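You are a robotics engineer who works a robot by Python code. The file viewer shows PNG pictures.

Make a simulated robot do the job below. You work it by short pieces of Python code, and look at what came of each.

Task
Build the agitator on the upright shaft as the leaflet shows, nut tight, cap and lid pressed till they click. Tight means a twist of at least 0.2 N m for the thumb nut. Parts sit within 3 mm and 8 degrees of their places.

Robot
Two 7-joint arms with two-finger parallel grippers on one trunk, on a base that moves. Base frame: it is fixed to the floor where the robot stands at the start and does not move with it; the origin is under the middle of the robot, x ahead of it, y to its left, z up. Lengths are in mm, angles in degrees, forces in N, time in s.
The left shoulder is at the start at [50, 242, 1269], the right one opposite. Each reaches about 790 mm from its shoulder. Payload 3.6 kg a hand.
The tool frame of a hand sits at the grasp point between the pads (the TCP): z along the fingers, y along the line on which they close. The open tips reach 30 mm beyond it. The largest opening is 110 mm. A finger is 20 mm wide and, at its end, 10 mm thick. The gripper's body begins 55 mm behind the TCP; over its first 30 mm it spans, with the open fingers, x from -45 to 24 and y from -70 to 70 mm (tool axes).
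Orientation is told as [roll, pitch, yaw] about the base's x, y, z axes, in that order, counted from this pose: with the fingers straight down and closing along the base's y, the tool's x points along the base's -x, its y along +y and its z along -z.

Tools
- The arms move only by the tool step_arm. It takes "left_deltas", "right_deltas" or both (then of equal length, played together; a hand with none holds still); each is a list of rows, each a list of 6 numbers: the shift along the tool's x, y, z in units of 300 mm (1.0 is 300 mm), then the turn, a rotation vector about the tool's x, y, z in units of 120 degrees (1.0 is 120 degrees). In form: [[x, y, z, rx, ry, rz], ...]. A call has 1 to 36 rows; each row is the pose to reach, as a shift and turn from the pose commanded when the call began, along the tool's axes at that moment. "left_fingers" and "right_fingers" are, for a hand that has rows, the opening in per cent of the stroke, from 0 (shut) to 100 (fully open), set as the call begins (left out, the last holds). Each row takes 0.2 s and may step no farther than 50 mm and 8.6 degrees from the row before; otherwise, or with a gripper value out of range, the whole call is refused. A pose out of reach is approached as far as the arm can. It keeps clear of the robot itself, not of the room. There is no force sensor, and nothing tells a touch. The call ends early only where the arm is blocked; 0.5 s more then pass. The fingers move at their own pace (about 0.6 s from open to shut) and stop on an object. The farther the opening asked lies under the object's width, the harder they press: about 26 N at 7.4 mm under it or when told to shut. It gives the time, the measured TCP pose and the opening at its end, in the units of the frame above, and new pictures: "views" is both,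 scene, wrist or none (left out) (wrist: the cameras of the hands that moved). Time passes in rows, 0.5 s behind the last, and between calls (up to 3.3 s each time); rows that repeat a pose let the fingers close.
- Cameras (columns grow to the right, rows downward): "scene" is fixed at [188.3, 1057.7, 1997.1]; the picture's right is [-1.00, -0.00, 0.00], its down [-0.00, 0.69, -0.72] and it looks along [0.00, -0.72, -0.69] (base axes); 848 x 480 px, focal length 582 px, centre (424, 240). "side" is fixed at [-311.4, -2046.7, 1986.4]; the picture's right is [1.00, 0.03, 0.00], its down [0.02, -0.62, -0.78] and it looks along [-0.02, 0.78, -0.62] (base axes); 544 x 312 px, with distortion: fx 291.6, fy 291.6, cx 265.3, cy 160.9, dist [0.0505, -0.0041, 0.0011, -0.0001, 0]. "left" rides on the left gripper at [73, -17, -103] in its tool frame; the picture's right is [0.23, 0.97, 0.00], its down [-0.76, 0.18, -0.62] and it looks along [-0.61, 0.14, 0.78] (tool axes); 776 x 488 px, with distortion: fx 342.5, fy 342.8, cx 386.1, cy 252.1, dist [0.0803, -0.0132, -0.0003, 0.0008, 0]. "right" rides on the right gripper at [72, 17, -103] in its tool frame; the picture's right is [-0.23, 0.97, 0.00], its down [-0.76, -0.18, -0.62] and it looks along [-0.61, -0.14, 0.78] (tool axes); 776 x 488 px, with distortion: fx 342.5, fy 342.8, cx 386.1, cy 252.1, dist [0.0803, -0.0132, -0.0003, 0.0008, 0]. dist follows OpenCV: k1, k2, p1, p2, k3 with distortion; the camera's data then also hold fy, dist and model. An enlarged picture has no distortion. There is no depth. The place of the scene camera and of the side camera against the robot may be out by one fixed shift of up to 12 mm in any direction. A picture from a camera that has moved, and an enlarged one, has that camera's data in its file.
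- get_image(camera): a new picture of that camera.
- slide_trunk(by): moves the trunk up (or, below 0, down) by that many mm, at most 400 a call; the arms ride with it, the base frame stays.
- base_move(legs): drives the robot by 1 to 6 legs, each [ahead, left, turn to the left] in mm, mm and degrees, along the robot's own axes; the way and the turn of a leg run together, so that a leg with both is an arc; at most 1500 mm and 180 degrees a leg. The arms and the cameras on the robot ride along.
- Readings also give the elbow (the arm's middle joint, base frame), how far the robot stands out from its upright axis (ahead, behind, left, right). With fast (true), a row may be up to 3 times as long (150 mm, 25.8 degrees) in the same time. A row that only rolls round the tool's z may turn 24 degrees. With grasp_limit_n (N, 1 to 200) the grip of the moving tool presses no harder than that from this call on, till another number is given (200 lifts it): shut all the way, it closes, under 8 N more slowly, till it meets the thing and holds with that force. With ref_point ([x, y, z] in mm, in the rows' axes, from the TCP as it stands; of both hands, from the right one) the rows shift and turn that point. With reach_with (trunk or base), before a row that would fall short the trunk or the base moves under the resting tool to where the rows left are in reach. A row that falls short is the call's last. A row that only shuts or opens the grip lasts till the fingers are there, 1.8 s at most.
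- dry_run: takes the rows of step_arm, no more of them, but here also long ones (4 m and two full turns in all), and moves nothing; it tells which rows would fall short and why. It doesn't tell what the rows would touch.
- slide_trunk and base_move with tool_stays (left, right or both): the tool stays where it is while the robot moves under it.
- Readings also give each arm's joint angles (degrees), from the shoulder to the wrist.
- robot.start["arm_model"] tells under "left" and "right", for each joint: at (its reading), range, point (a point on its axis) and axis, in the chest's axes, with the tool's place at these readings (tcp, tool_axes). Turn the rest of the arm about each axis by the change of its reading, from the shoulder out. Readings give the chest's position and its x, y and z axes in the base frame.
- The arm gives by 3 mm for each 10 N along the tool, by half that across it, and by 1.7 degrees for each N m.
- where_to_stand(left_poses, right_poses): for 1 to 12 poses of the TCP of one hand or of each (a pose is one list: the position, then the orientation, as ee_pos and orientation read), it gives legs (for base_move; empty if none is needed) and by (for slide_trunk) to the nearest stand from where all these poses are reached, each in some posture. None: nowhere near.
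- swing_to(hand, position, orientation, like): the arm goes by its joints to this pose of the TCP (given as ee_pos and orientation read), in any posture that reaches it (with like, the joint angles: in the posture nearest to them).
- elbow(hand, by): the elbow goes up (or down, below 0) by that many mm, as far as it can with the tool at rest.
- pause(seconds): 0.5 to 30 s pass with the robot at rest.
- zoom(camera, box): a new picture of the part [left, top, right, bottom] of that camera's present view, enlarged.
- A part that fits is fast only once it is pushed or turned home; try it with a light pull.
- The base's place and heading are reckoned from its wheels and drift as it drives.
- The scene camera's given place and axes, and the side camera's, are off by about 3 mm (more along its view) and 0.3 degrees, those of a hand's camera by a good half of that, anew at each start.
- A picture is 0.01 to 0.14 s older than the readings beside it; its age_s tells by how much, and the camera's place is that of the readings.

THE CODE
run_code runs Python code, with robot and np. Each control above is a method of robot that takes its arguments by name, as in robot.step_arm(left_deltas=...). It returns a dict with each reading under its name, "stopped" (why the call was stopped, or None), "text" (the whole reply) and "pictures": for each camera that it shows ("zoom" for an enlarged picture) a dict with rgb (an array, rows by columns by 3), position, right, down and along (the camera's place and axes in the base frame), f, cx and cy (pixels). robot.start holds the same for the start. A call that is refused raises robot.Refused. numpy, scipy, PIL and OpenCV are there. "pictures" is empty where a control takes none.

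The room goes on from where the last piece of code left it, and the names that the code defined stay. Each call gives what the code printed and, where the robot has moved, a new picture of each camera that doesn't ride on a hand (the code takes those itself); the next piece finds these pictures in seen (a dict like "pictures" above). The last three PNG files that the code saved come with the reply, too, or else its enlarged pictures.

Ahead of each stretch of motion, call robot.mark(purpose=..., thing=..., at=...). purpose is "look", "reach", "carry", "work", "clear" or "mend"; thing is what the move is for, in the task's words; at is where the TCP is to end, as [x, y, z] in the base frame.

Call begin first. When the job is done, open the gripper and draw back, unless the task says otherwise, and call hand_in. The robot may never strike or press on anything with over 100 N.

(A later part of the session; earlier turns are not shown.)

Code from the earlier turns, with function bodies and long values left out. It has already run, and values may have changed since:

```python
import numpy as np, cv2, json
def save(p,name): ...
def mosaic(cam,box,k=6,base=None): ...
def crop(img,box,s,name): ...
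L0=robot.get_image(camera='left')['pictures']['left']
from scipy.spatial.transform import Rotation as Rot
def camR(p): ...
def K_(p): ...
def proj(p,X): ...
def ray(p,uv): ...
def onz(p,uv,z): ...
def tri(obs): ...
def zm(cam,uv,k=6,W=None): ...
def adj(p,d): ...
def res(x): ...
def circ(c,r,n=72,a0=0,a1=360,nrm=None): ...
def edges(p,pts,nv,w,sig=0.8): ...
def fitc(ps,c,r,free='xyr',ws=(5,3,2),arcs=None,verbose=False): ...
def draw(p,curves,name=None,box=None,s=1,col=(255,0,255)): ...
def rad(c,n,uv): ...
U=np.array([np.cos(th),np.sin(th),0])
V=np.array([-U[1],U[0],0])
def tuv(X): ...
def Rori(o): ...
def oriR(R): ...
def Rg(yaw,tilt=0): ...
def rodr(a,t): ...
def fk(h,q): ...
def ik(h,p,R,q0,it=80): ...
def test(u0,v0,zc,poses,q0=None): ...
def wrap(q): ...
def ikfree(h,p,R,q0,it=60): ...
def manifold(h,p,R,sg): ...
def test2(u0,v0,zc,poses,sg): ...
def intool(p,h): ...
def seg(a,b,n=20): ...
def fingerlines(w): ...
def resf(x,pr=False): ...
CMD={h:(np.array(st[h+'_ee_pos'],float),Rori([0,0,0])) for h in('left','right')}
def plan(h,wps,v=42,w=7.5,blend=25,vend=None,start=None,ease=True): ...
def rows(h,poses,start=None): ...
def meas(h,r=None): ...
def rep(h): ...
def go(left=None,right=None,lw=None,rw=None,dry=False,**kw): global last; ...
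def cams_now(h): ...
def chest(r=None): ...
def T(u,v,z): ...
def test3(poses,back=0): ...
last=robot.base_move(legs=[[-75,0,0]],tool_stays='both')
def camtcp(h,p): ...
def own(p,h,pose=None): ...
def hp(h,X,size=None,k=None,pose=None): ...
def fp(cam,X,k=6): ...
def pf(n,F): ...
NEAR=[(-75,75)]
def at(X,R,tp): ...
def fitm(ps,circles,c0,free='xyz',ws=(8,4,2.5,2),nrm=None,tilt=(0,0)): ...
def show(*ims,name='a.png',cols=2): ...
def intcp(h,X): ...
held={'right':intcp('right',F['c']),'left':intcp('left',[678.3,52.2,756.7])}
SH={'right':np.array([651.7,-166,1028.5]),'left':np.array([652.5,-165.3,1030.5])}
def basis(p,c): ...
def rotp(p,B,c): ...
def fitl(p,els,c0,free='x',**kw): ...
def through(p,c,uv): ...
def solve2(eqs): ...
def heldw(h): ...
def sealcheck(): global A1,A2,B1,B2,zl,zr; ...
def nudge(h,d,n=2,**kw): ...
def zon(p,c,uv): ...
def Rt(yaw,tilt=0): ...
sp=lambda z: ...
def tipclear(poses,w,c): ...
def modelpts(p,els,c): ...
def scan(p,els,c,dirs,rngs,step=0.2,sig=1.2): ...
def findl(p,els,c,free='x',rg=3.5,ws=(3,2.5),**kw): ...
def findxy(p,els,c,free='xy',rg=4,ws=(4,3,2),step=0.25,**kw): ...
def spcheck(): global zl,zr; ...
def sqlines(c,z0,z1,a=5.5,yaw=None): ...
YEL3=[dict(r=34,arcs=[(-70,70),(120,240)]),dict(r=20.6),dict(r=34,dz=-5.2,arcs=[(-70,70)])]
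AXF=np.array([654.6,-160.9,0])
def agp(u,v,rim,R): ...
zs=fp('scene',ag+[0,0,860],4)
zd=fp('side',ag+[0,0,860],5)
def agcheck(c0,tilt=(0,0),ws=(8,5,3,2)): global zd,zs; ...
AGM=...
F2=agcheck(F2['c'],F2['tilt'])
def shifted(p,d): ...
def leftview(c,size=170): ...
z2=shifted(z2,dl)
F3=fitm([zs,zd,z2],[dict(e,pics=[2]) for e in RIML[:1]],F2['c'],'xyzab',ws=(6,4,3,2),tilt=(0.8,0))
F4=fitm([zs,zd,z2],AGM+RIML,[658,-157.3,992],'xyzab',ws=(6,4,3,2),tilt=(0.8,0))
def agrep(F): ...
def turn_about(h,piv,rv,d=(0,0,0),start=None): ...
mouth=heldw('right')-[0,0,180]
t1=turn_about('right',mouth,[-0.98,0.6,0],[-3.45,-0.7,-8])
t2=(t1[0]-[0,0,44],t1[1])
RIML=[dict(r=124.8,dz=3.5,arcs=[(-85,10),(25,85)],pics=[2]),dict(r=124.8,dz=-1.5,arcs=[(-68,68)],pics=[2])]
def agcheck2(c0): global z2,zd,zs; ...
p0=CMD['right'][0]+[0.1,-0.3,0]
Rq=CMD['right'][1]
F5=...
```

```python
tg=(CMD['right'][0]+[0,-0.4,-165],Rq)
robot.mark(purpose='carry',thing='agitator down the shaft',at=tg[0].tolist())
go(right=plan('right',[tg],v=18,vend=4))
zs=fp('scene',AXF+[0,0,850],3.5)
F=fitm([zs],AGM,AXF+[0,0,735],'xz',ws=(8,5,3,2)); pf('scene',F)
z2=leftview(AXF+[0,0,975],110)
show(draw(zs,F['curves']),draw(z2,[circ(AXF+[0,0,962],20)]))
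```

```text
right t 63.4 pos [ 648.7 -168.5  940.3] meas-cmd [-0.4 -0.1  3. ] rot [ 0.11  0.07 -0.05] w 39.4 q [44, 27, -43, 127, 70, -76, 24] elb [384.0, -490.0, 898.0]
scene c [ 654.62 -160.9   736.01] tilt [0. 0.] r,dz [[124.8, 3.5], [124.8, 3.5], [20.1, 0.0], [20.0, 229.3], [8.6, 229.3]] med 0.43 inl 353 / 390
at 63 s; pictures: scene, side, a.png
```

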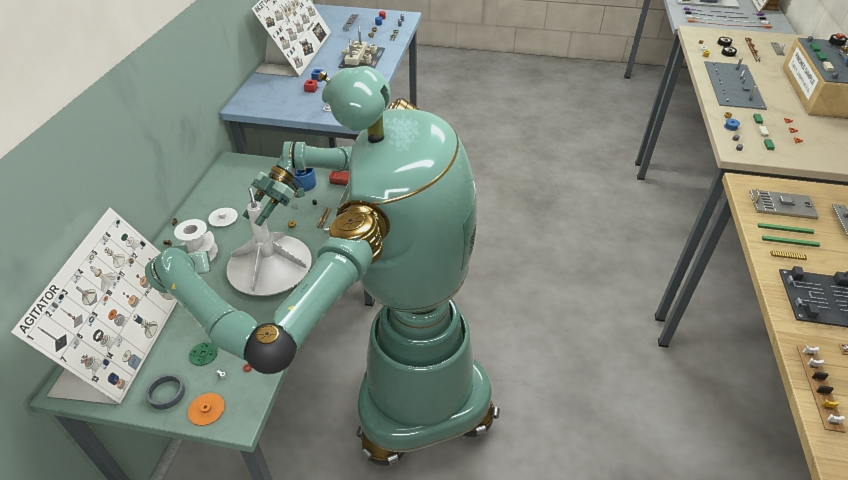

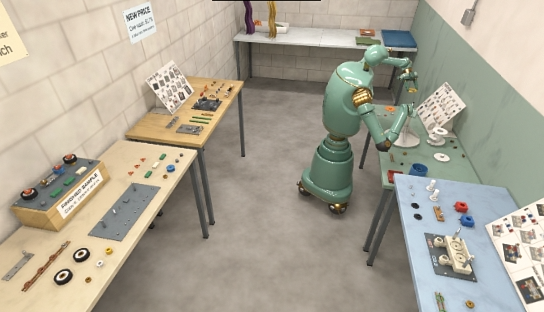

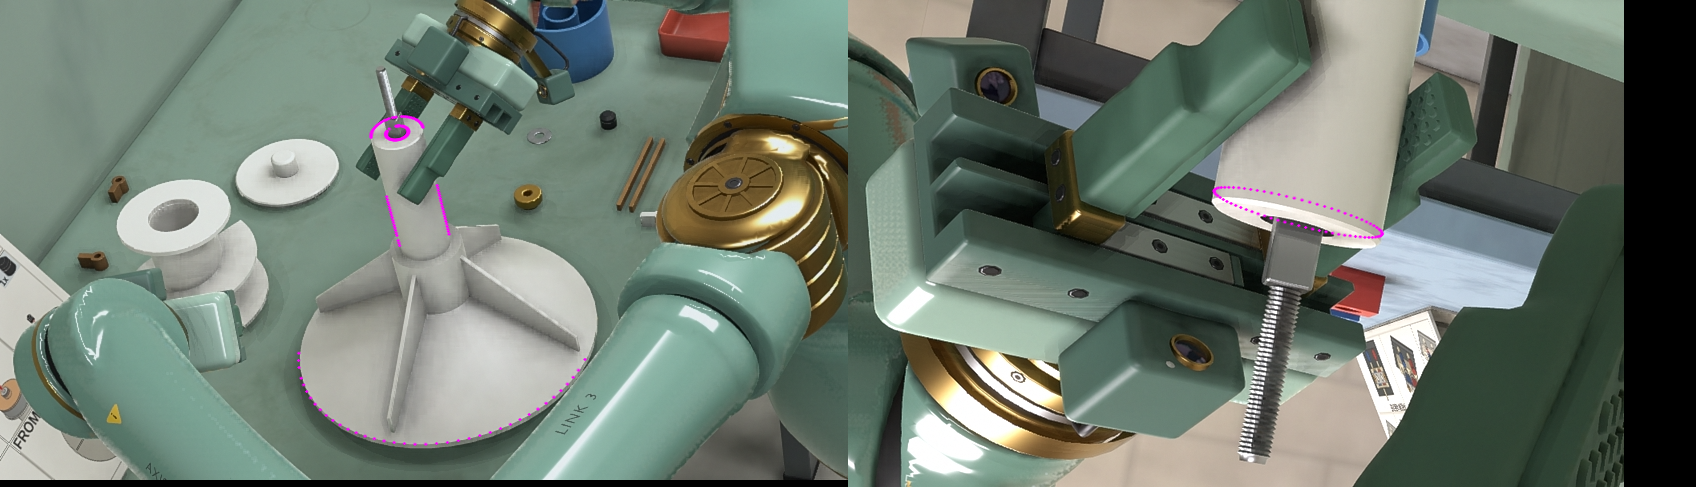

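```python
a=CMD['right'][0]-[0,0,3]
go(right=[(a+[0,0,1],Rq),(a,Rq)])
wr=(T(55,-160,1000),Rt(45,40))
pr=[(a,Rq)]+plan('right',[(a-Rq[:,2]*75,Rq),wr],blend=18,start=(a,Rq))
print(tipclear(pr,70,SH['right']))
Rl2=Rt(-48,50); SH['left'][:2]=[651.3,-164.6]
yp=lambda z: at([*SH['left'][:2],z],Rl2,held['left'])
pl=[CMD['left']]*2+plan('left',[(yp(1052)[0]+V*90,Rt(-52,50)),yp(1052),yp(975)],v=32,blend=14,vend=4)
for p,R in pl: print(tuv(p+R@held['left']).round(0),end='')
d=robot.dry_run(left_deltas=rows('left',pl+plan('left',[yp(846)],start=pl[-1])))['text']; d2=robot.dry_run(right_deltas=rows('right',pr))['text']; print(d,d2,len(pl),len(pr))
if 'every row' in d and 'every row' in d2:
    robot.mark(purpose='carry',thing='yellow ring to the tube (right hand lets go of the agitator)',at=pl[-1][0].tolist())
    go(left=pl,right=pr,rw=70)
    zl=hp('left',heldw('left')-[0,0,12],75); zr=hp('right',heldw('left')-[0,0,12],85)
    show(zl['rgb'],zr['rgb'])
```

```text
right t 64.0 pos [ 646.  -168.8  938.3] meas-cmd [-3.1 -0.4  4. ] rot [ 0.17 -0.17 -0.01] w 39.4 q [43, 27, -43, 127, 69, -76, 23] elb [383.0, -492.0, 897.0]
[33, 33, 36, 48, 51, 71, 89, 102, 111]
[  40.  265. 1000.][  40.  265. 1000.][  37.  253. 1003.][  32.  230. 1010.][  25.  200. 1019.][  17.  170. 1027.][  10.  141. 1036.][   3.  111. 1044.][  -3.   81. 1052.][  -3.   50. 1052.][  -2.   18. 1052.][  -2.   -4. 1038.][  -2.   -4. 1012.][ -2.  -4. 996.][ -2.  -4. 985.][ -2.  -4. 979.][ -2.  -4. 975.]every row is in reach every row is in reach 17 9
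left t 68.0 pos [ 642.4 -152.3  995.2] meas-cmd [-0.3 -1.6 -1.4] rot [ 0.17  0.1  -0.25] w 64.0 q [101, 38, -91, 135, 65, -70, 81] elb [625.0, 256.0, 1125.0]
right t 68.0 pos [ 677.7 -329.9 1000.9] meas-cmd [-1.3 -1.6  0.9] rot [ 0.01  0.13 -0.19] w 70.3 q [65, 46, -41, 122, 97, -98, 45] elb [396.0, -583.0, 1009.0]
at 68 s; pictures: scene, side, a.png
```

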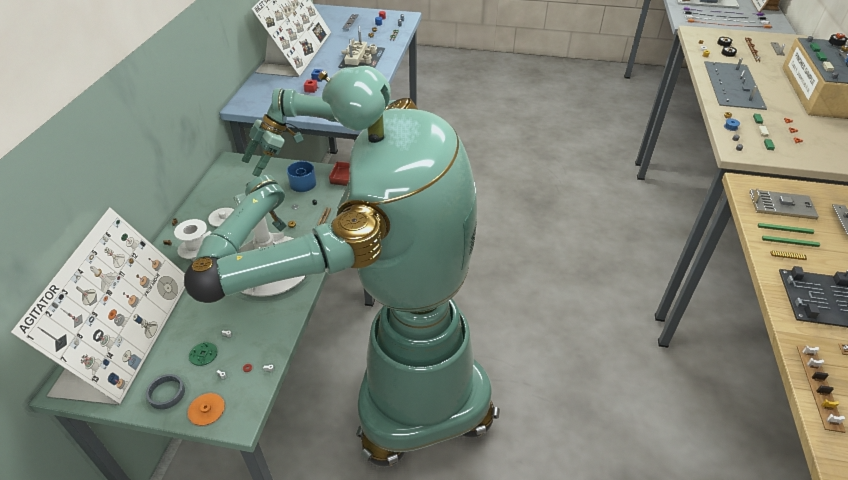

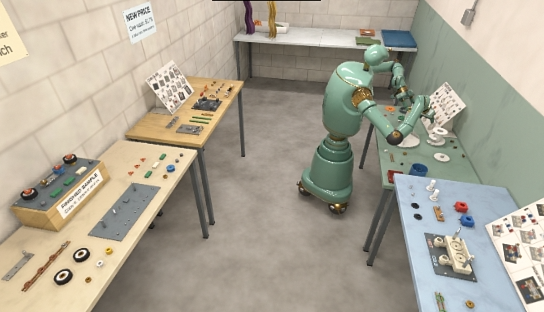

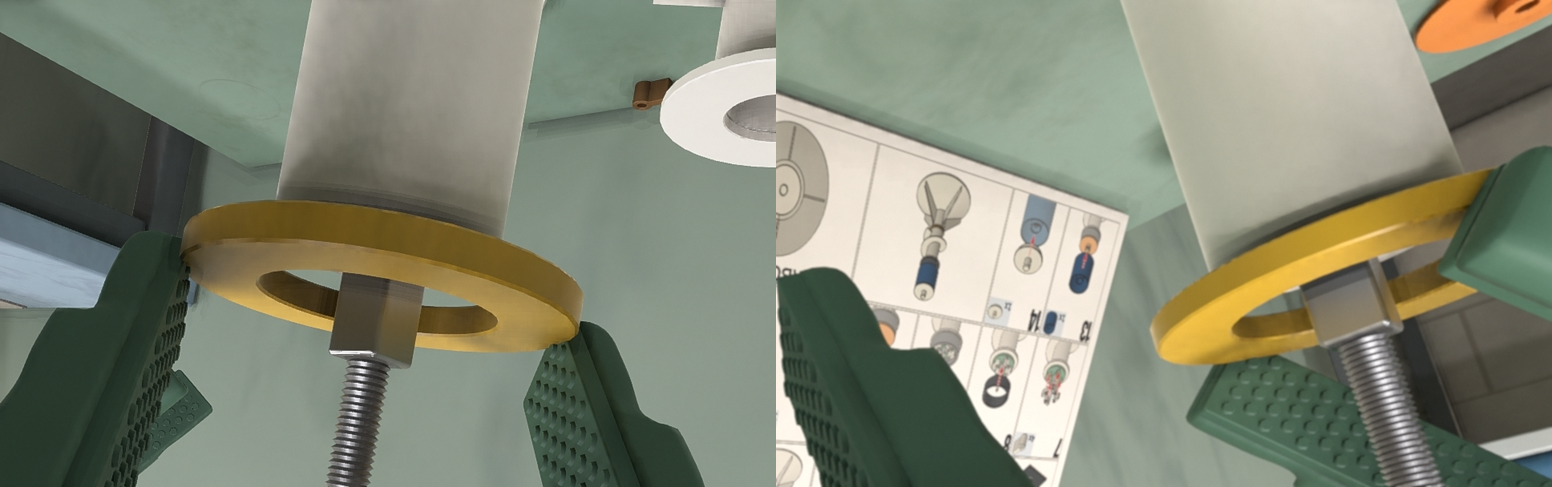

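```python
def rel2(pics,ref,refc,els,cs,free='xz',rg=3.5):
    """offset (ref - part) from two side views; returns xy shift and fits"""
    eq=[];ims=[];out=[]
    for z,rf,rc,el,c in zip(pics,ref,refc,els,cs):
        A=findl(z,rf,rc,rg=rg); pf(' ref',A)
        B=findl(z,el,c,free,rg=rg,ws=(4,3,2.5)); pf(' part',B)
        l=A['B'][:,0]; eq.append((l,(A['c']-B['c'])@l)); ims.append(draw(z,A['curves']+B['curves'])); out+=[A,B]
    show(*ims); d=solve2(eq); print('lat',[round(float(e[1]),2) for e in eq],'shift',d); return d,out
TB=[dict(r=20.05,side=(-28,-8))]
YR=[dict(r=34,arcs=[(-130,20)]),dict(r=20.6,arcs=[(-130,60)]),dict(r=34,dz=-5.2,arcs=[(-80,20)])]
def ycheck():
    global zl,zr
    zl=hp('left',heldw('left')-[0,0,12],75); zr=hp('right',heldw('left')-[0,0,12],85)
    hw=heldw('left')
    return rel2([zl,zr],[TB,TB],[[*SH['left'][:2],962],[*SH['right'][:2],960]],[YEL3,YR],[hw,hw+[2,-1,-3]],'xzab',4.5)
dxy,o=ycheck()
```

```text
ref c [ 650.86 -164.95  962.  ] tilt [0. 0.] r,dz [[20.05, 0.0]] med 0.71 inl 73 / 80
 part c [ 651.23 -164.66  974.64] tilt [0.48 0.09] r,dz [[34.0, 0.0], [20.6, 0.0], [34.0, -5.2]] med 0.61 inl 215 / 303
 ref c [ 652.27 -165.05  960.  ] tilt [0. 0.] r,dz [[20.05, 0.0]] med 0.75 inl 41 / 80
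 part c [ 650.59 -164.57  972.19] tilt [ 0.34 -0.64] r,dz [[34.0, 0.0], [20.6, 0.0], [34.0, -5.2]] med 0.42 inl 170 / 201
lat [-0.47, -1.74] shift [ 1.07 -2.12]
at 68 s; pictures: a.png
```

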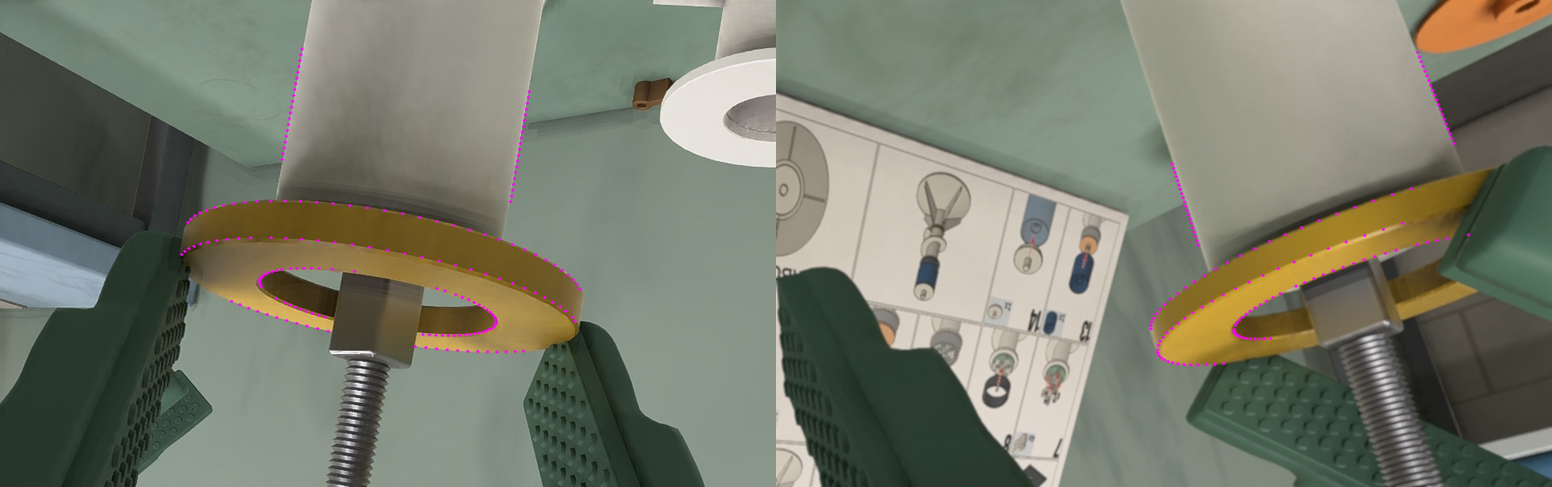

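```python
nudge('left',[*dxy,-4])
def rel2(pics,ref,refc,els,cs,free='xz',rg=3.5,rfree='x'):
    eq=[];ims=[];out=[]
    for z,rf,rc,el,c in zip(pics,ref,refc,els,cs):
        A=findl(z,rf,rc,rfree,rg=rg); pf(' ref',A)
        c=np.array(c,float)
        if 'y' in rfree: c=c+A['B'][:,1]*((A['c']-c)@A['B'][:,1])
        B=findl(z,el,c,free,rg=rg,ws=(4,3,2.5)); pf(' part',B)
        l=A['B'][:,0]; eq.append((l,(A['c']-B['c'])@l)); ims.append(draw(z,A['curves']+B['curves'])); out+=[A,B]
    show(*ims); d=solve2(eq); print('lat',[round(float(e[1]),2) for e in eq],'shift',d); return d,out
def ycheck():
    global zl,zr
    zl=hp('left',heldw('left')-[0,0,12],75); zr=hp('right',heldw('left')-[0,0,12],85)
    hw=heldw('left')
    return rel2([zl,zr],[TB,TB],[[*SH['left'][:2],962],[*SH['right'][:2],960]],[YEL3,YR],[hw,hw+[2,-1,-3]],'xzab',4.5,'xy')
dxy,o=ycheck()
```

```text
left t 68.7 pos [ 643.2 -154.4  992.4] meas-cmd [-0.6 -1.6 -0.2] rot [ 0.17  0.1  -0.25] w 64.0 q [100, 38, -92, 134, 65, -70, 81] elb [626.0, 250.0, 1121.0]
 ref c [ 651.83 -165.9   962.  ] tilt [0. 0.] r,dz [[20.05, 0.0]] med 0.22 inl 73 / 75
 part c [ 651.58 -166.1   970.96] tilt [0.42 0.28] r,dz [[34.0, 0.0], [20.6, 0.0], [34.0, -5.2]] med 0.72 inl 208 / 329
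 ref c [ 652.72 -163.76  960.  ] tilt [0. 0.] r,dz [[20.05, 0.0]] med 0.2 inl 80 / 80
 part c [ 652.53 -163.64  968.72] tilt [ 0.31 -0.33] r,dz [[34.0, 0.0], [20.6, 0.0], [34.0, -5.2]] med 0.47 inl 169 / 195
lat [0.31, -0.21] shift [0.28 0.15]
at 69 s; pictures: scene, side, a.png
```

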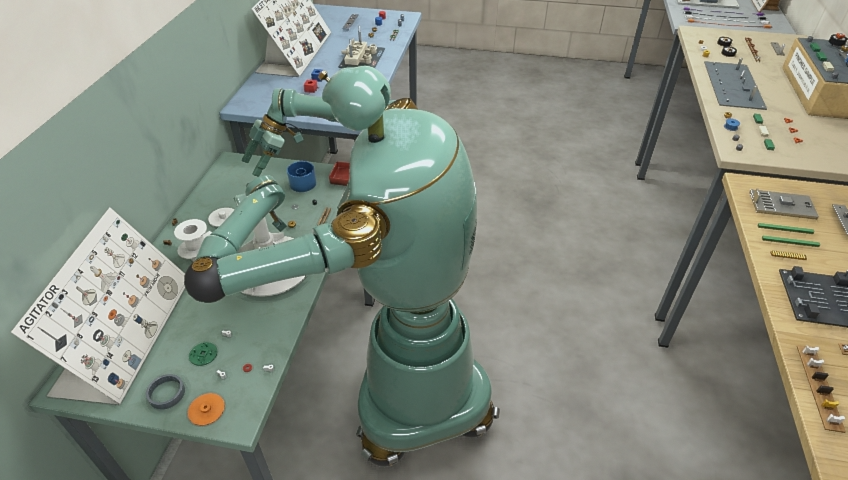

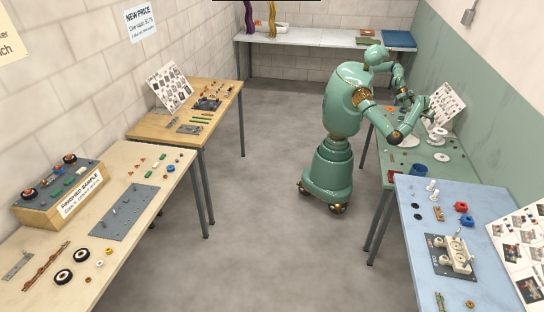

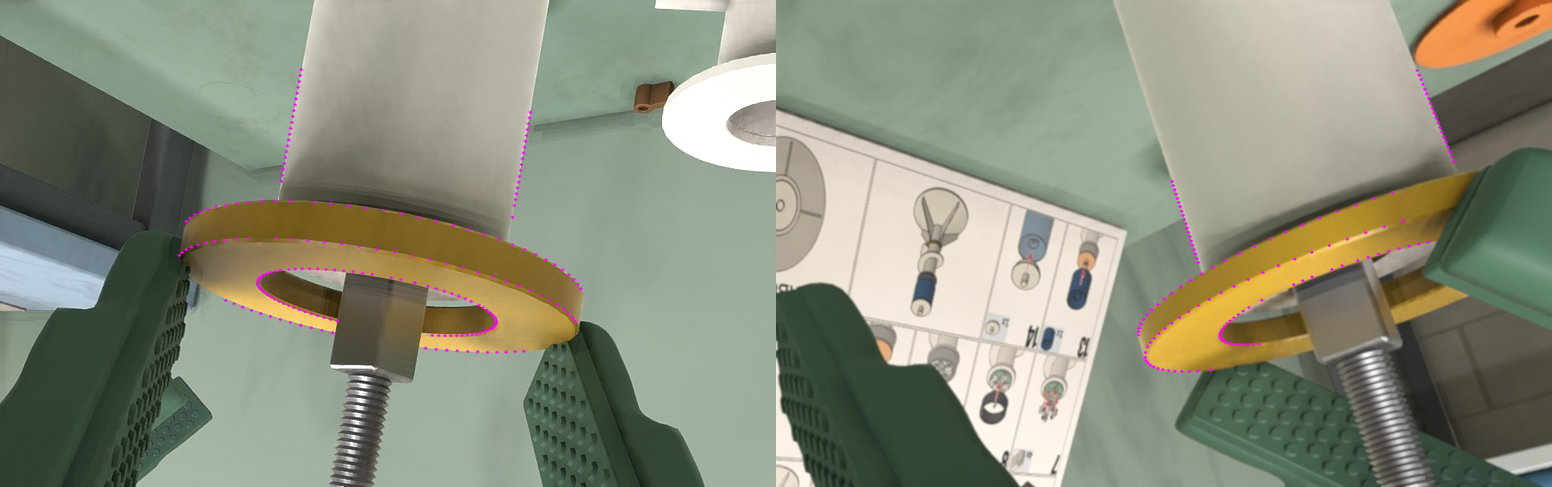

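```python
p0=CMD['left'][0]+[*dxy,0]
robot.mark(purpose='carry',thing='yellow ring down the tube',at=(p0-[0,0,124]).tolist())
go(left=[(p0-[0,0,z],Rl2) for z in (1,3,5,8,12,18)])
zl=hp('left',heldw('left')-[0,0,2],75); zr=hp('right',heldw('left')-[0,0,0],85)
show(zl['rgb'],zr['rgb'])
```

```text
left t 70.3 pos [ 641.7 -152.9  974. ] meas-cmd [-2.4 -0.2 -0.6] rot [ 0.17  0.1  -0.05] w 64.0 q [97, 38, -92, 134, 61, -69, 81] elb [627.0, 251.0, 1104.0]
at 70 s; pictures: scene, side, a.png
```

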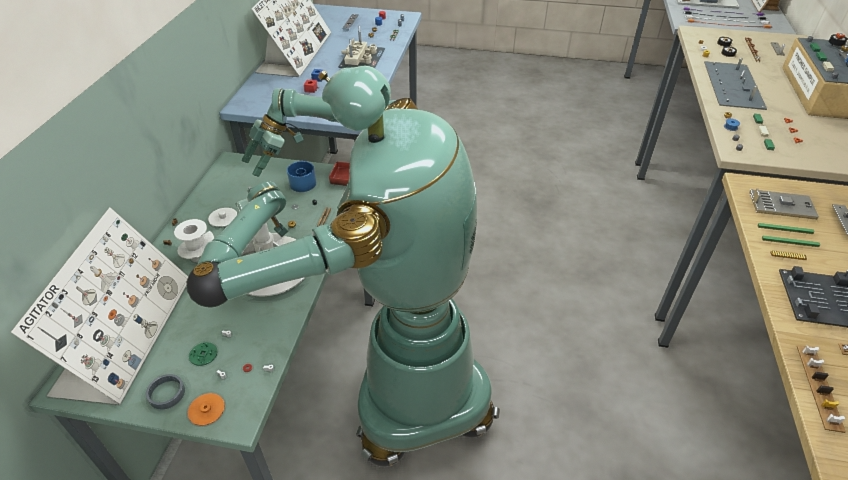

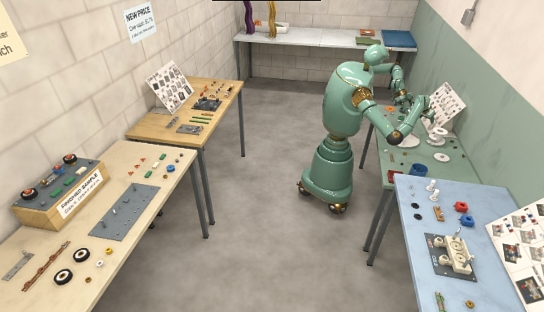

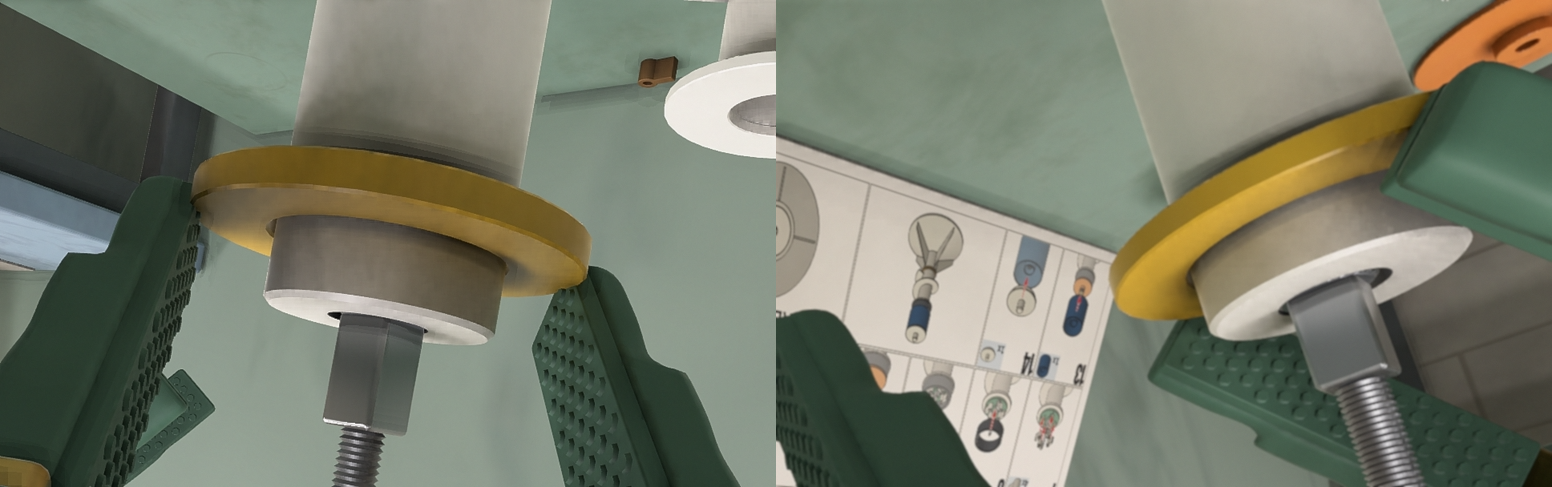

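```python
F=findl(zl,[dict(r=20,arcs=[(-80,80)]),dict(r=20,arcs=[(100,150),(210,260)]),dict(r=20.05,side=(-10,-2))],[651.8,-165.9,965],'xyz',rg=3); pf('tube top',F); ztop=F['c'][2]
aug=np.array([879,-216,829.5]); Rau=Rt(25,30)
ga=at(aug-[0,0,2.5],Rau,[0,0,16]); pre=(ga[0]+[0,0,40]-Rau[:,2]*15,Rau)
pr=plan('right',[pre],vend=8); dz=heldw('left')[2]-(ztop-121+5.2+1.5); print(dz)
pl=plan('left',[(CMD['left'][0]-[0,0,dz],Rl2)],v=16,vend=3)
d=robot.dry_run(left_deltas=rows('left',pl))['text']; d2=robot.dry_run(right_deltas=rows('right',pr+plan('right',[ga],start=pre)))['text']; print(d,d2,len(pl),len(pr))
if 'every row' in d and 'every row' in d2 and 98<dz<108:
    robot.mark(purpose='carry',thing='yellow ring down the tube (right hand reaches for the auger)',at=pl[-1][0].tolist())
    go(left=pl,right=pr,rw=110)
    zl=hp('left',heldw('left')-[0,0,8],75); zr=hp('right',aug-[0,0,10],110)
    AUG=[dict(r=46),dict(r=20.6,fr=1),dict(r=46,dz=-5,arcs=NEAR,fz=1)]
    F=findxy(zr,AUG,aug,'xyz',rg=5,ws=(8,5,3,2)); pf('auger',F)
    show(zl['rgb'],draw(zr,F['curves']))
```

```text
tube top c [ 652.88 -165.93  964.42] tilt [0. 0.] r,dz [[20.0, 0.0], [20.0, 0.0], [20.05, 0.0]] med 0.27 inl 164 / 186
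102.8793855314351
every row is in reach every row is in reach 10 9
left t 72.7 pos [ 642.5 -153.3  872.7] meas-cmd [-1.6 -0.6  0.9] rot [ 0.17  0.1  -0.15] w 64.0 q [83, 37, -98, 128, 40, -63, 79] elb [613.0, 255.0, 1033.0]
right t 72.7 pos [ 862.9 -220.3  896. ] meas-cmd [-1.1 -0.4  2.2] rot [ 0.11 -0.08 -0.  ] w 109.8 q [76, 5, -56, 64, 69, -90, 48] elb [525.0, -392.0, 1010.0]
auger c [ 879.22 -217.9   828.28] tilt [0. 0.] r,dz [[46.0, 0.0], [20.62, 0.0], [46.0, -3.9]] med 0.26 inl 380 / 395
at 73 s; pictures: scene, side, a.png
```

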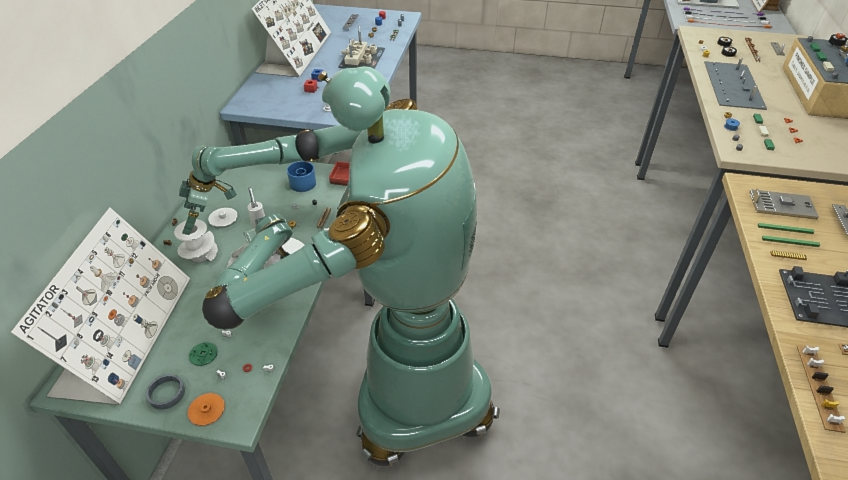

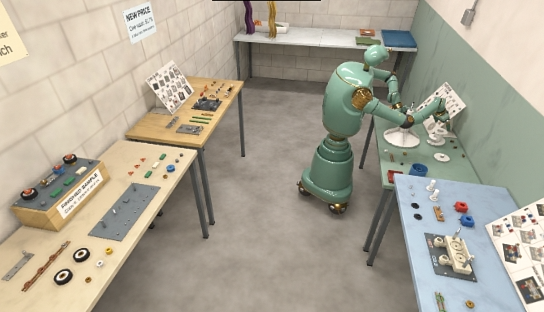

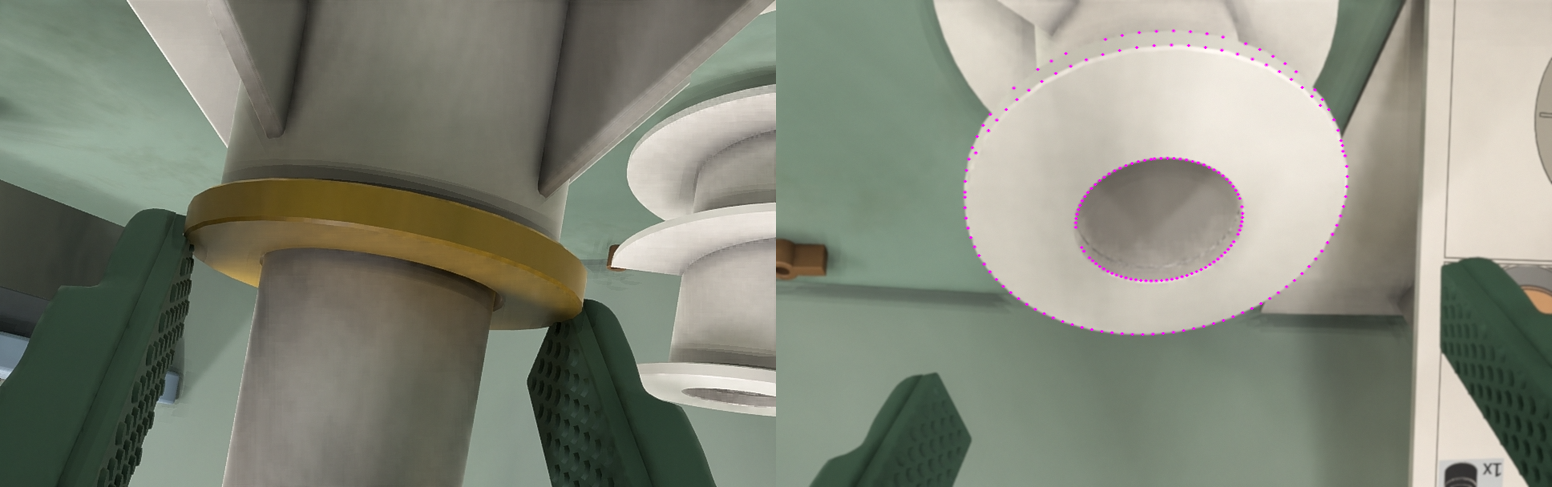

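```python
aug=F['c'].copy(); ga=at(aug-[0,0,2],Rau,[0,0,16])
pr=plan('right',[ga],v=16,vend=4)
a,Ra=CMD['left']; wl=(T(15,175,985),Rt(-68,50))
pl=[(a,Ra)]+plan('left',[(a-Ra[:,2]*70+[0,0,-10],Ra),wl],blend=18)
print(tipclear(pl,86,SH['left']))
d=robot.dry_run(left_deltas=rows('left',pl))['text']; print(d,len(pl),len(pr))
if 'every row' in d:
    robot.mark(purpose='reach',thing='auger (left hand lets go of the yellow ring)',at=ga[0].tolist())
    go(left=pl,right=pr,lw=90)
    zr=hp('right',aug-[0,0,5],100)
    AUG=[dict(r=46,arcs=[(-65,65),(120,240)]),dict(r=20.6),dict(r=46,dz=-4,arcs=[(-65,65)])]
    F=findxy(zr,AUG,aug,'xyz',rg=3,ws=(6,4,3,2)); pf('auger',F); print(intcp('right',F['c']))
    zl=hp('left',[*SH['left'][:2],880],150); zs=fp('scene',AXF+[0,0,900],5)
    show(zl['rgb'],draw(zr,F['curves']),zs['rgb'])
```

```text
[43, 43, 50, 55, 69, 93, 112, 125, 133]
every row is in reach 9 6
left t 75.1 pos [698.6   7.3 983.8] meas-cmd [-2.4 -1.1 -1.2] rot [ 0.18  0.1  -0.13] w 90.1 q [111, 70, -104, 124, 119, -42, -14] elb [517.0, 392.0, 1142.0]
right t 75.1 pos [ 870.4 -219.9  842.5] meas-cmd [-1.1 -0.   2.4] rot [ 0.19 -0.05 -0.05] w 109.8 q [73, 3, -58, 57, 63, -81, 42] elb [522.0, -379.0, 992.0]
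auger c [ 878.91 -218.12  827.77] tilt [0. 0.] r,dz [[46.0, 0.0], [20.6, 0.0], [46.0, -4.0]] med 0.29 inl 296 / 315
[-0.43 -0.13 14.53]
at 75 s; pictures: scene, side, a.png
```

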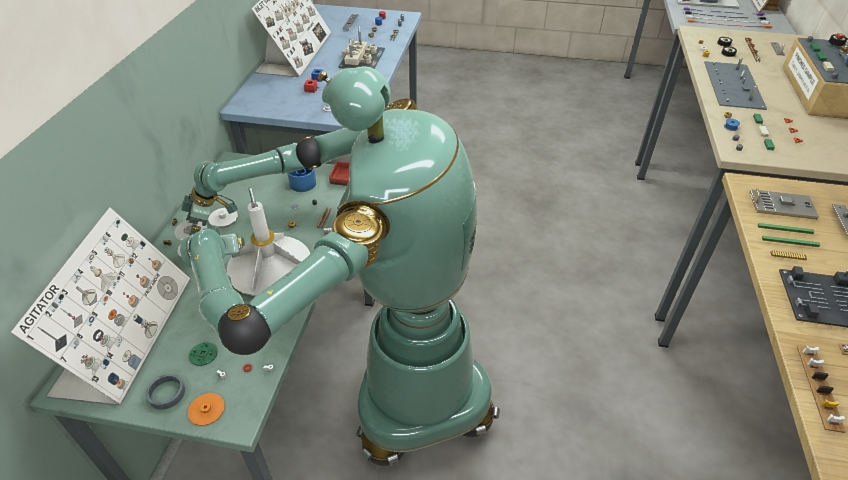

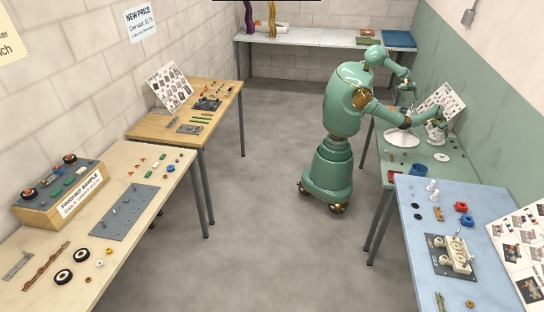

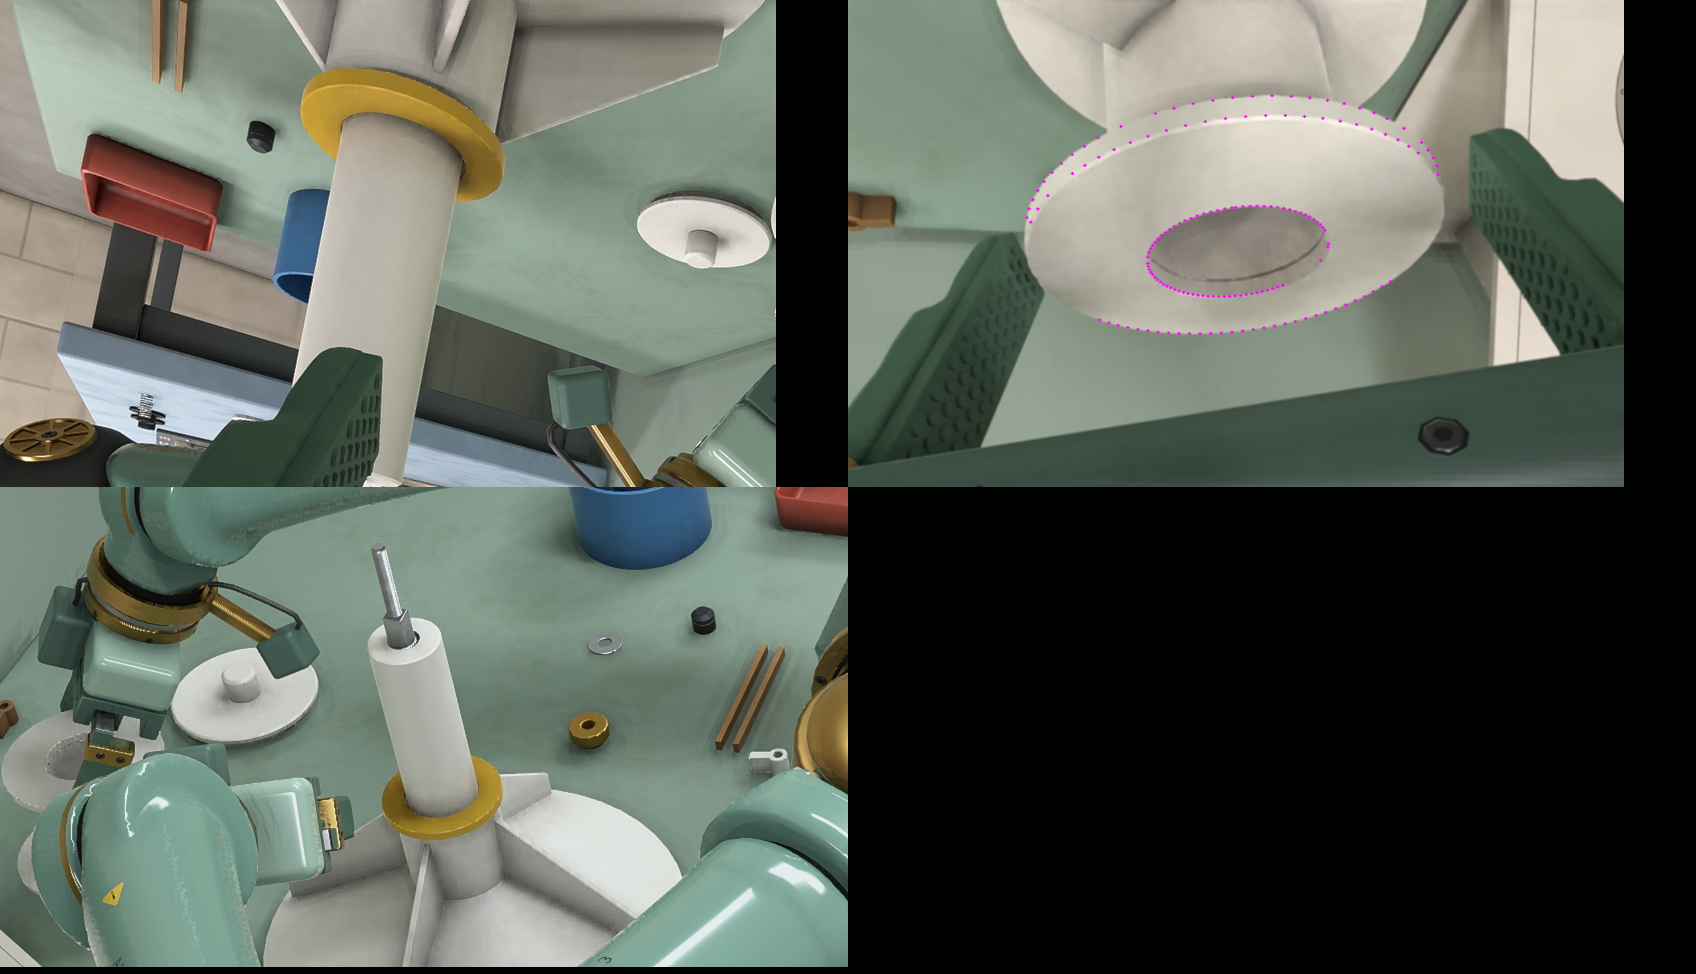

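```python
go(right=[CMD['right']],rw=0)
zr=hp('right',aug-[0,0,5],100); F=findxy(zr,AUG,F['c'],'xyzab',rg=3,ws=(6,4,3,2)); pf('auger',F); held['right']=intcp('right',F['c']); print(held['right'])
SH['right'][:2]=[653.2,-165.6]; Rau2=Rt(50,30)
def aup(u,v,bot,R): return at(SH['right']*[1,1,0]+U*u+V*v+[0,0,bot+110],R,held['right'])
a,Ra=CMD['right']
pr=plan('right',[(a+[0,0,120],Ra),aup(160,-15,1010,Rt(38,30)),aup(90,-8,1048,Rt(46,30)),aup(0,0,1048,Rau2),aup(0,0,975,Rau2)],v=34,w=6,blend=20,vend=5)
for p,R in pr: print(tuv(p+R@held['right']-[0,0,110]).round(0),end=' ')
cp=own(L0,'left')['position']; pl=plan('left',[turn_about('left',cp,[0,0,-16],[0,0,10])],w=4)
d=robot.dry_run(left_deltas=rows('left',pl))['text']; d2=robot.dry_run(right_deltas=rows('right',pr+plan('right',[aup(0,0,848,Rau2)],start=pr[-1])))['text']; print(d,d2,len(pl),len(pr))
if 'every row' in d and 'every row' in d2 and 87<last['right_gripper_width']<93 and abs(F['tilt']).max()<2:
    robot.mark(purpose='carry',thing='auger to the tube',at=pr[-1][0].tolist())
    go(left=pl,right=pr)
    zr=hp('right',heldw('right')-[0,0,5],100); F=findxy(zr,AUG,heldw('right'),'xyzab',rg=3,ws=(6,4,3,2)); pf('auger',F); print(intcp('right',F['c']))
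    zl=hp('left',[*SH['left'][:2],985],130); zs=fp('scene',AXF+[0,0,1020],6)
    show(zl['rgb'],draw(zr,F['curves']),zs['rgb'])
```

```text
right t 76.0 pos [ 870.2 -219.9  842.1] meas-cmd [-1.3 -0.   2. ] rot [ 0.17  0.04 -0.05] w 90.6 q [73, 3, -58, 57, 63, -81, 42] elb [522.0, -379.0, 992.0]
auger c [ 878.94 -217.98  828.43] tilt [-0.02  0.04] r,dz [[46.0, 0.0], [20.6, 0.0], [46.0, -4.0]] med 0.26 inl 298 / 306
[-0.82 -0.01 13.99]
[231. -15. 731.] [231. -15. 758.] [231. -15. 790.] [231. -15. 823.] [225. -15. 855.] [212. -16. 885.] [200. -17. 915.] [187. -18. 945.] [174. -19. 975.] [ 161.  -19. 1005.] [ 134.  -17. 1024.] [ 106.  -14. 1039.] [  74.  -11. 1048.] [  42.   -9. 1048.] [   9.   -6. 1047.] [  -0.   -5. 1019.] [  -0.   -5. 1000.] [ -0.  -5. 987.] [ -0.  -5. 980.] [ -0.  -5. 975.] every row is in reach every row is in reach 7 20
left t 80.5 pos [664.7   0.7 994.9] meas-cmd [-1.3 -0.8 -0.1] rot [0.21 0.11 0.09] w 90.1 q [108, 69, -99, 122, 137, -53, -31] elb [524.0, 389.0, 1137.0]
right t 80.5 pos [ 645.6 -173.2 1098.7] meas-cmd [-1.6 -2.7  2. ] rot [-0.   -0.13  0.2 ] w 90.6 q [94, 19, -54, 115, 120, -125, 82] elb [523.0, -468.0, 1103.0]
auger c [ 653.12 -165.62 1085.06] tilt [ 0.38 -0.23] r,dz [[46.0, 0.0], [20.6, 0.0], [46.0, -4.0]] med 0.32 inl 312 / 332
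[-0.79  0.03 13.9 ]
at 80 s; pictures: scene, side, a.png
```

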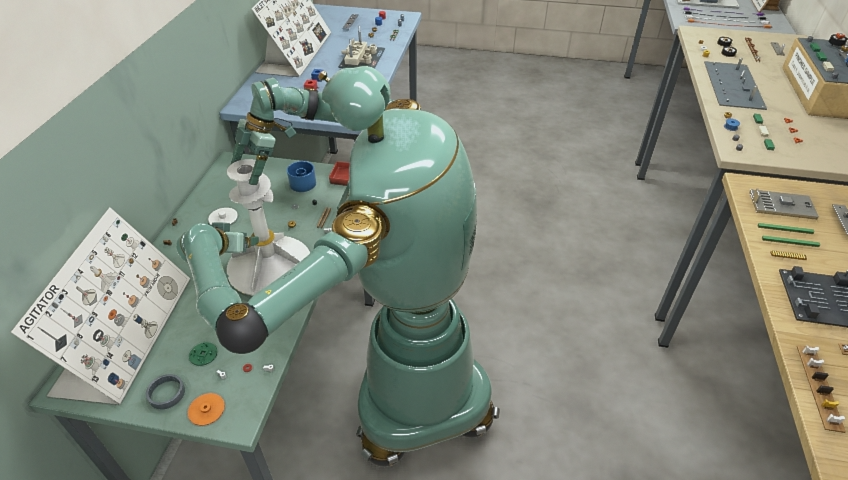

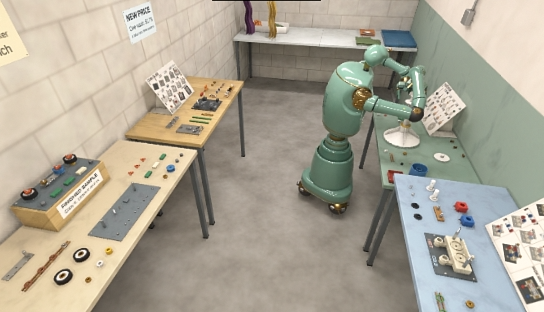

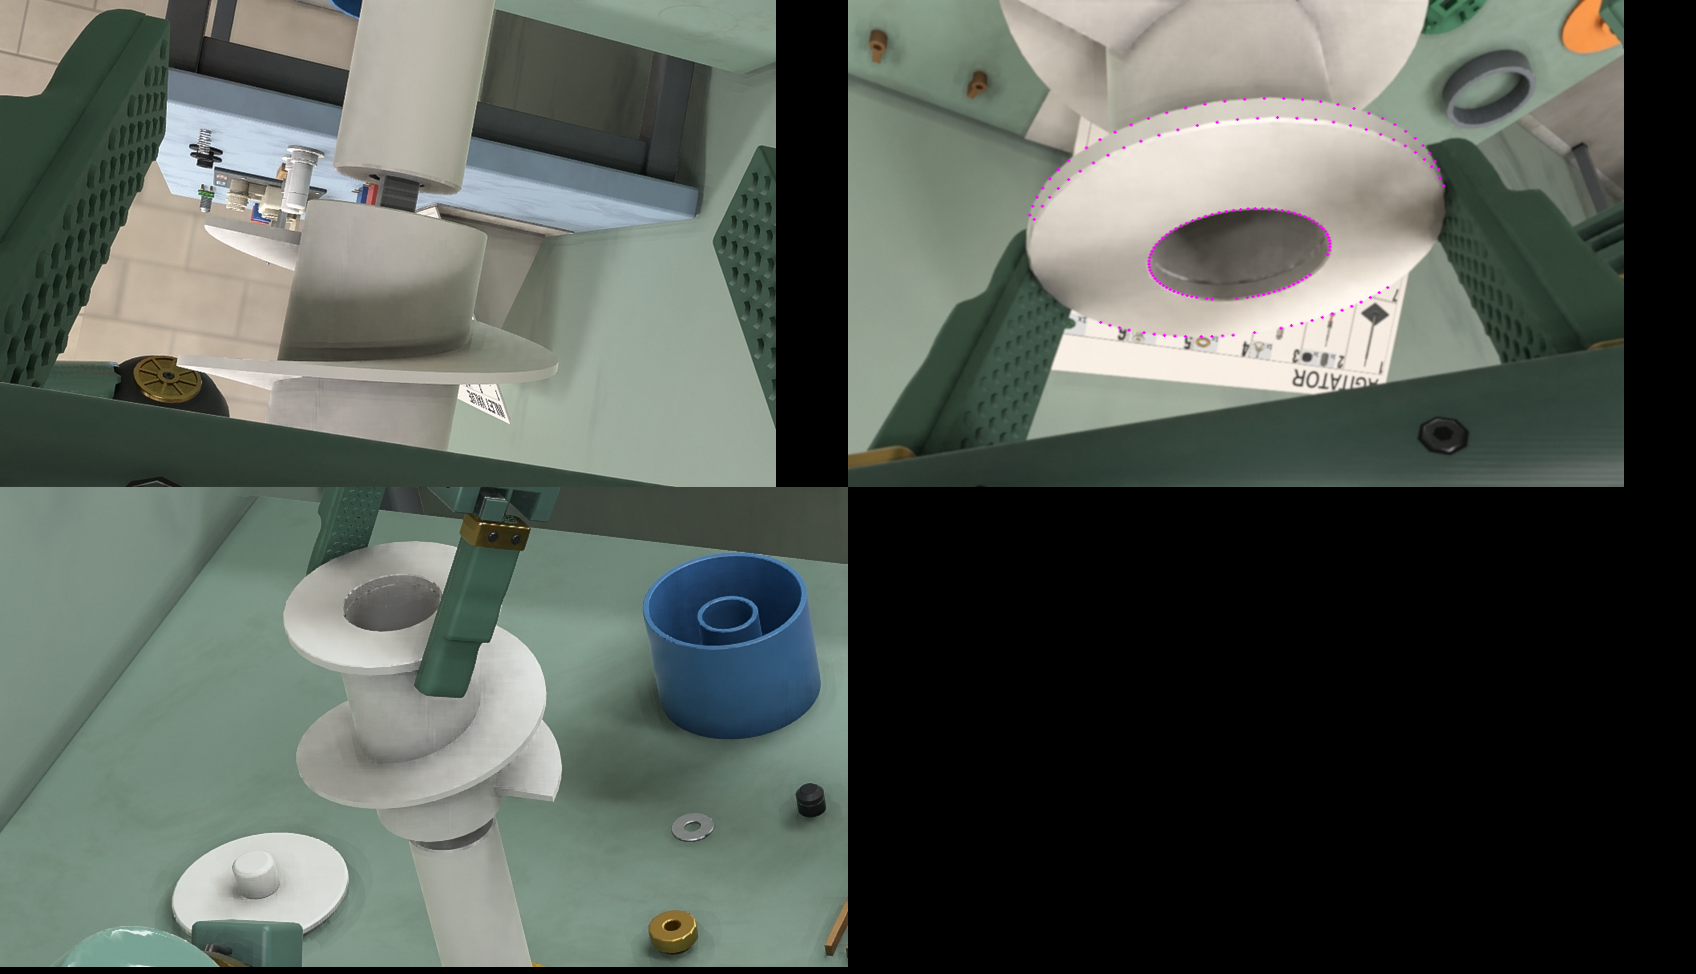

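```python
TT=[dict(r=20.05,side=(-35,-5)),dict(r=20,arcs=[(-75,75)],dz=-0.5)]
def aucheck(zb,first=False):
    global zl,zs,zr
    zl=hp('left',[*SH['left'][:2],975],110); zs=fp('scene',AXF+[0,0,1020],6); zr=hp('right',heldw('right')-[0,0,5],100)
    Fr=findxy(zr,AUG,heldw('right'),'xyzab',rg=3,ws=(6,4,3,2)); print('own tilt',Fr['tilt'])
    As=findl(zs,TT if first else TT[:1],AXF+[0,0,ZT],'xz' if first else 'x',rg=2); print('tube scene',As['c'],As['med'])
    Al=findl(zl,TT,[*SH['left'][:2],ZT+1.7],'xz',rg=3); print('tube left',Al['c'],Al['med'])
    ref=As['c']; zl2=shifted(zl,ref-Al['c'])
    BOD=[dict(r=29,side=(2,9),fr=1,pics=[0]),dict(r=29,side=(12,38),only=(-1,),pics=[0]),dict(r=29,arcs=[(-70,70)],fr=1)]
    B0=findl(zl2,[dict(r=29,side=(2,9),fr=1),dict(r=29,arcs=[(-70,70)])],[*ref[:2],zb],'xz',rg=5); pf('foot left',B0); rb=B0['rz'][0,0]
    els=[dict(r=rb,side=(2,9)),dict(r=rb,side=(12,36),only=(-1,),pics=[0]),dict(r=rb,side=(60,85),pics=[1]),dict(r=rb-0.3,arcs=[(-70,70)]),dict(r=46,dz=110,arcs=[(-150,0)],pics=[1],fz=1),dict(r=20.6,dz=110,arcs=[(-180,40)],pics=[1],fz=1)]
    F=fitm([zl2,zs],els,B0['c'],'xyzb',ws=(8,5,3,2),tilt=Fr['tilt']); pf('auger',F)
    print('foot - tube top',F['c']-ref)
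    show(draw(zl2,F['cur'][0]+[C+ref-Al['c'] for C in Al['curves']]),draw(zs,F['cur'][1]+As['curves'])); return F,ref,Fr
ZT=962.7
F,ref,Fr=aucheck(976,True)
```

```text
own tilt [ 0.38 -0.25]
tube scene [ 653.81 -161.2   965.72] 0.29
tube left [ 651.29 -164.6   966.3 ] 0.25
foot left c [ 655.12 -161.23  976.65] tilt [0. 0.] r,dz [[28.89, 0.0], [29.0, 0.0]] med 0.36 inl 116 / 142
auger c [ 655.15 -161.8   976.48] tilt [0.38 0.01] r,dz [[28.89, 0.0], [28.89, 0.0], [28.89, 0.0], [28.59, 0.0], [46.0, 111.17], [20.6, 110.99]] med 0.44 inl 409 / 467
foot - tube top [ 1.34 -0.6  10.76]
at 80 s; pictures: a.png
```

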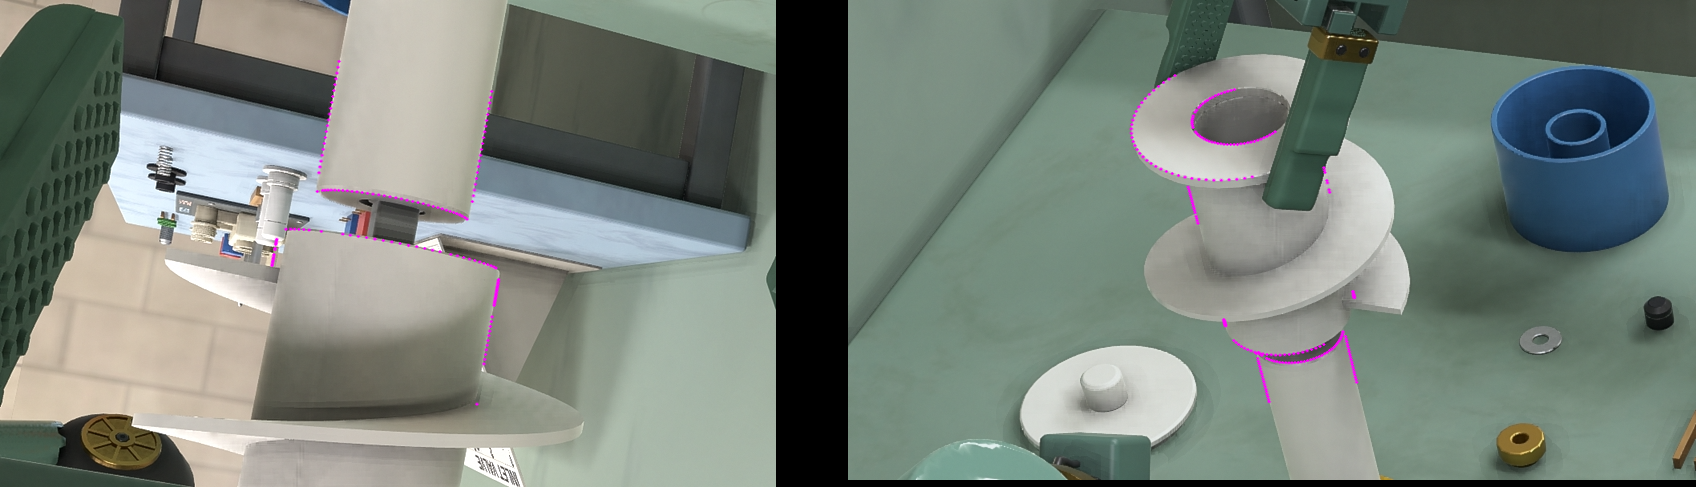

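```python
nudge('right',[-1.34,0.6,-8],3)
ZT=965.7
F,ref,Fr=aucheck(968.6,False)
```

```text
right t 81.6 pos [ 643.5 -170.3 1090.4] meas-cmd [-2.4 -0.4  1.7] rot [-0.07 -0.19  0.15] w 90.6 q [93, 19, -55, 116, 119, -124, 82] elb [524.0, -467.0, 1101.0]
own tilt [ 0.39 -0.24]
tube scene [ 653.8 -161.2  965.7] 0.22
tube left [ 651.67 -164.61  968.18] 0.27
foot left c [ 649.64 -161.1   966.47] tilt [0. 0.] r,dz [[28.78, 0.0], [29.0, 0.0]] med 0.3 inl 102 / 120
auger c [ 650.15 -156.65  966.87] tilt [0.39 0.79] r,dz [[28.78, 0.0], [28.78, 0.0], [28.78, 0.0], [28.48, 0.0], [46.0, 116.2], [20.6, 115.6]] med 0.33 inl 353 / 382
foot - tube top [-3.65  4.55  1.17]
at 82 s; pictures: scene, side, a.png
```

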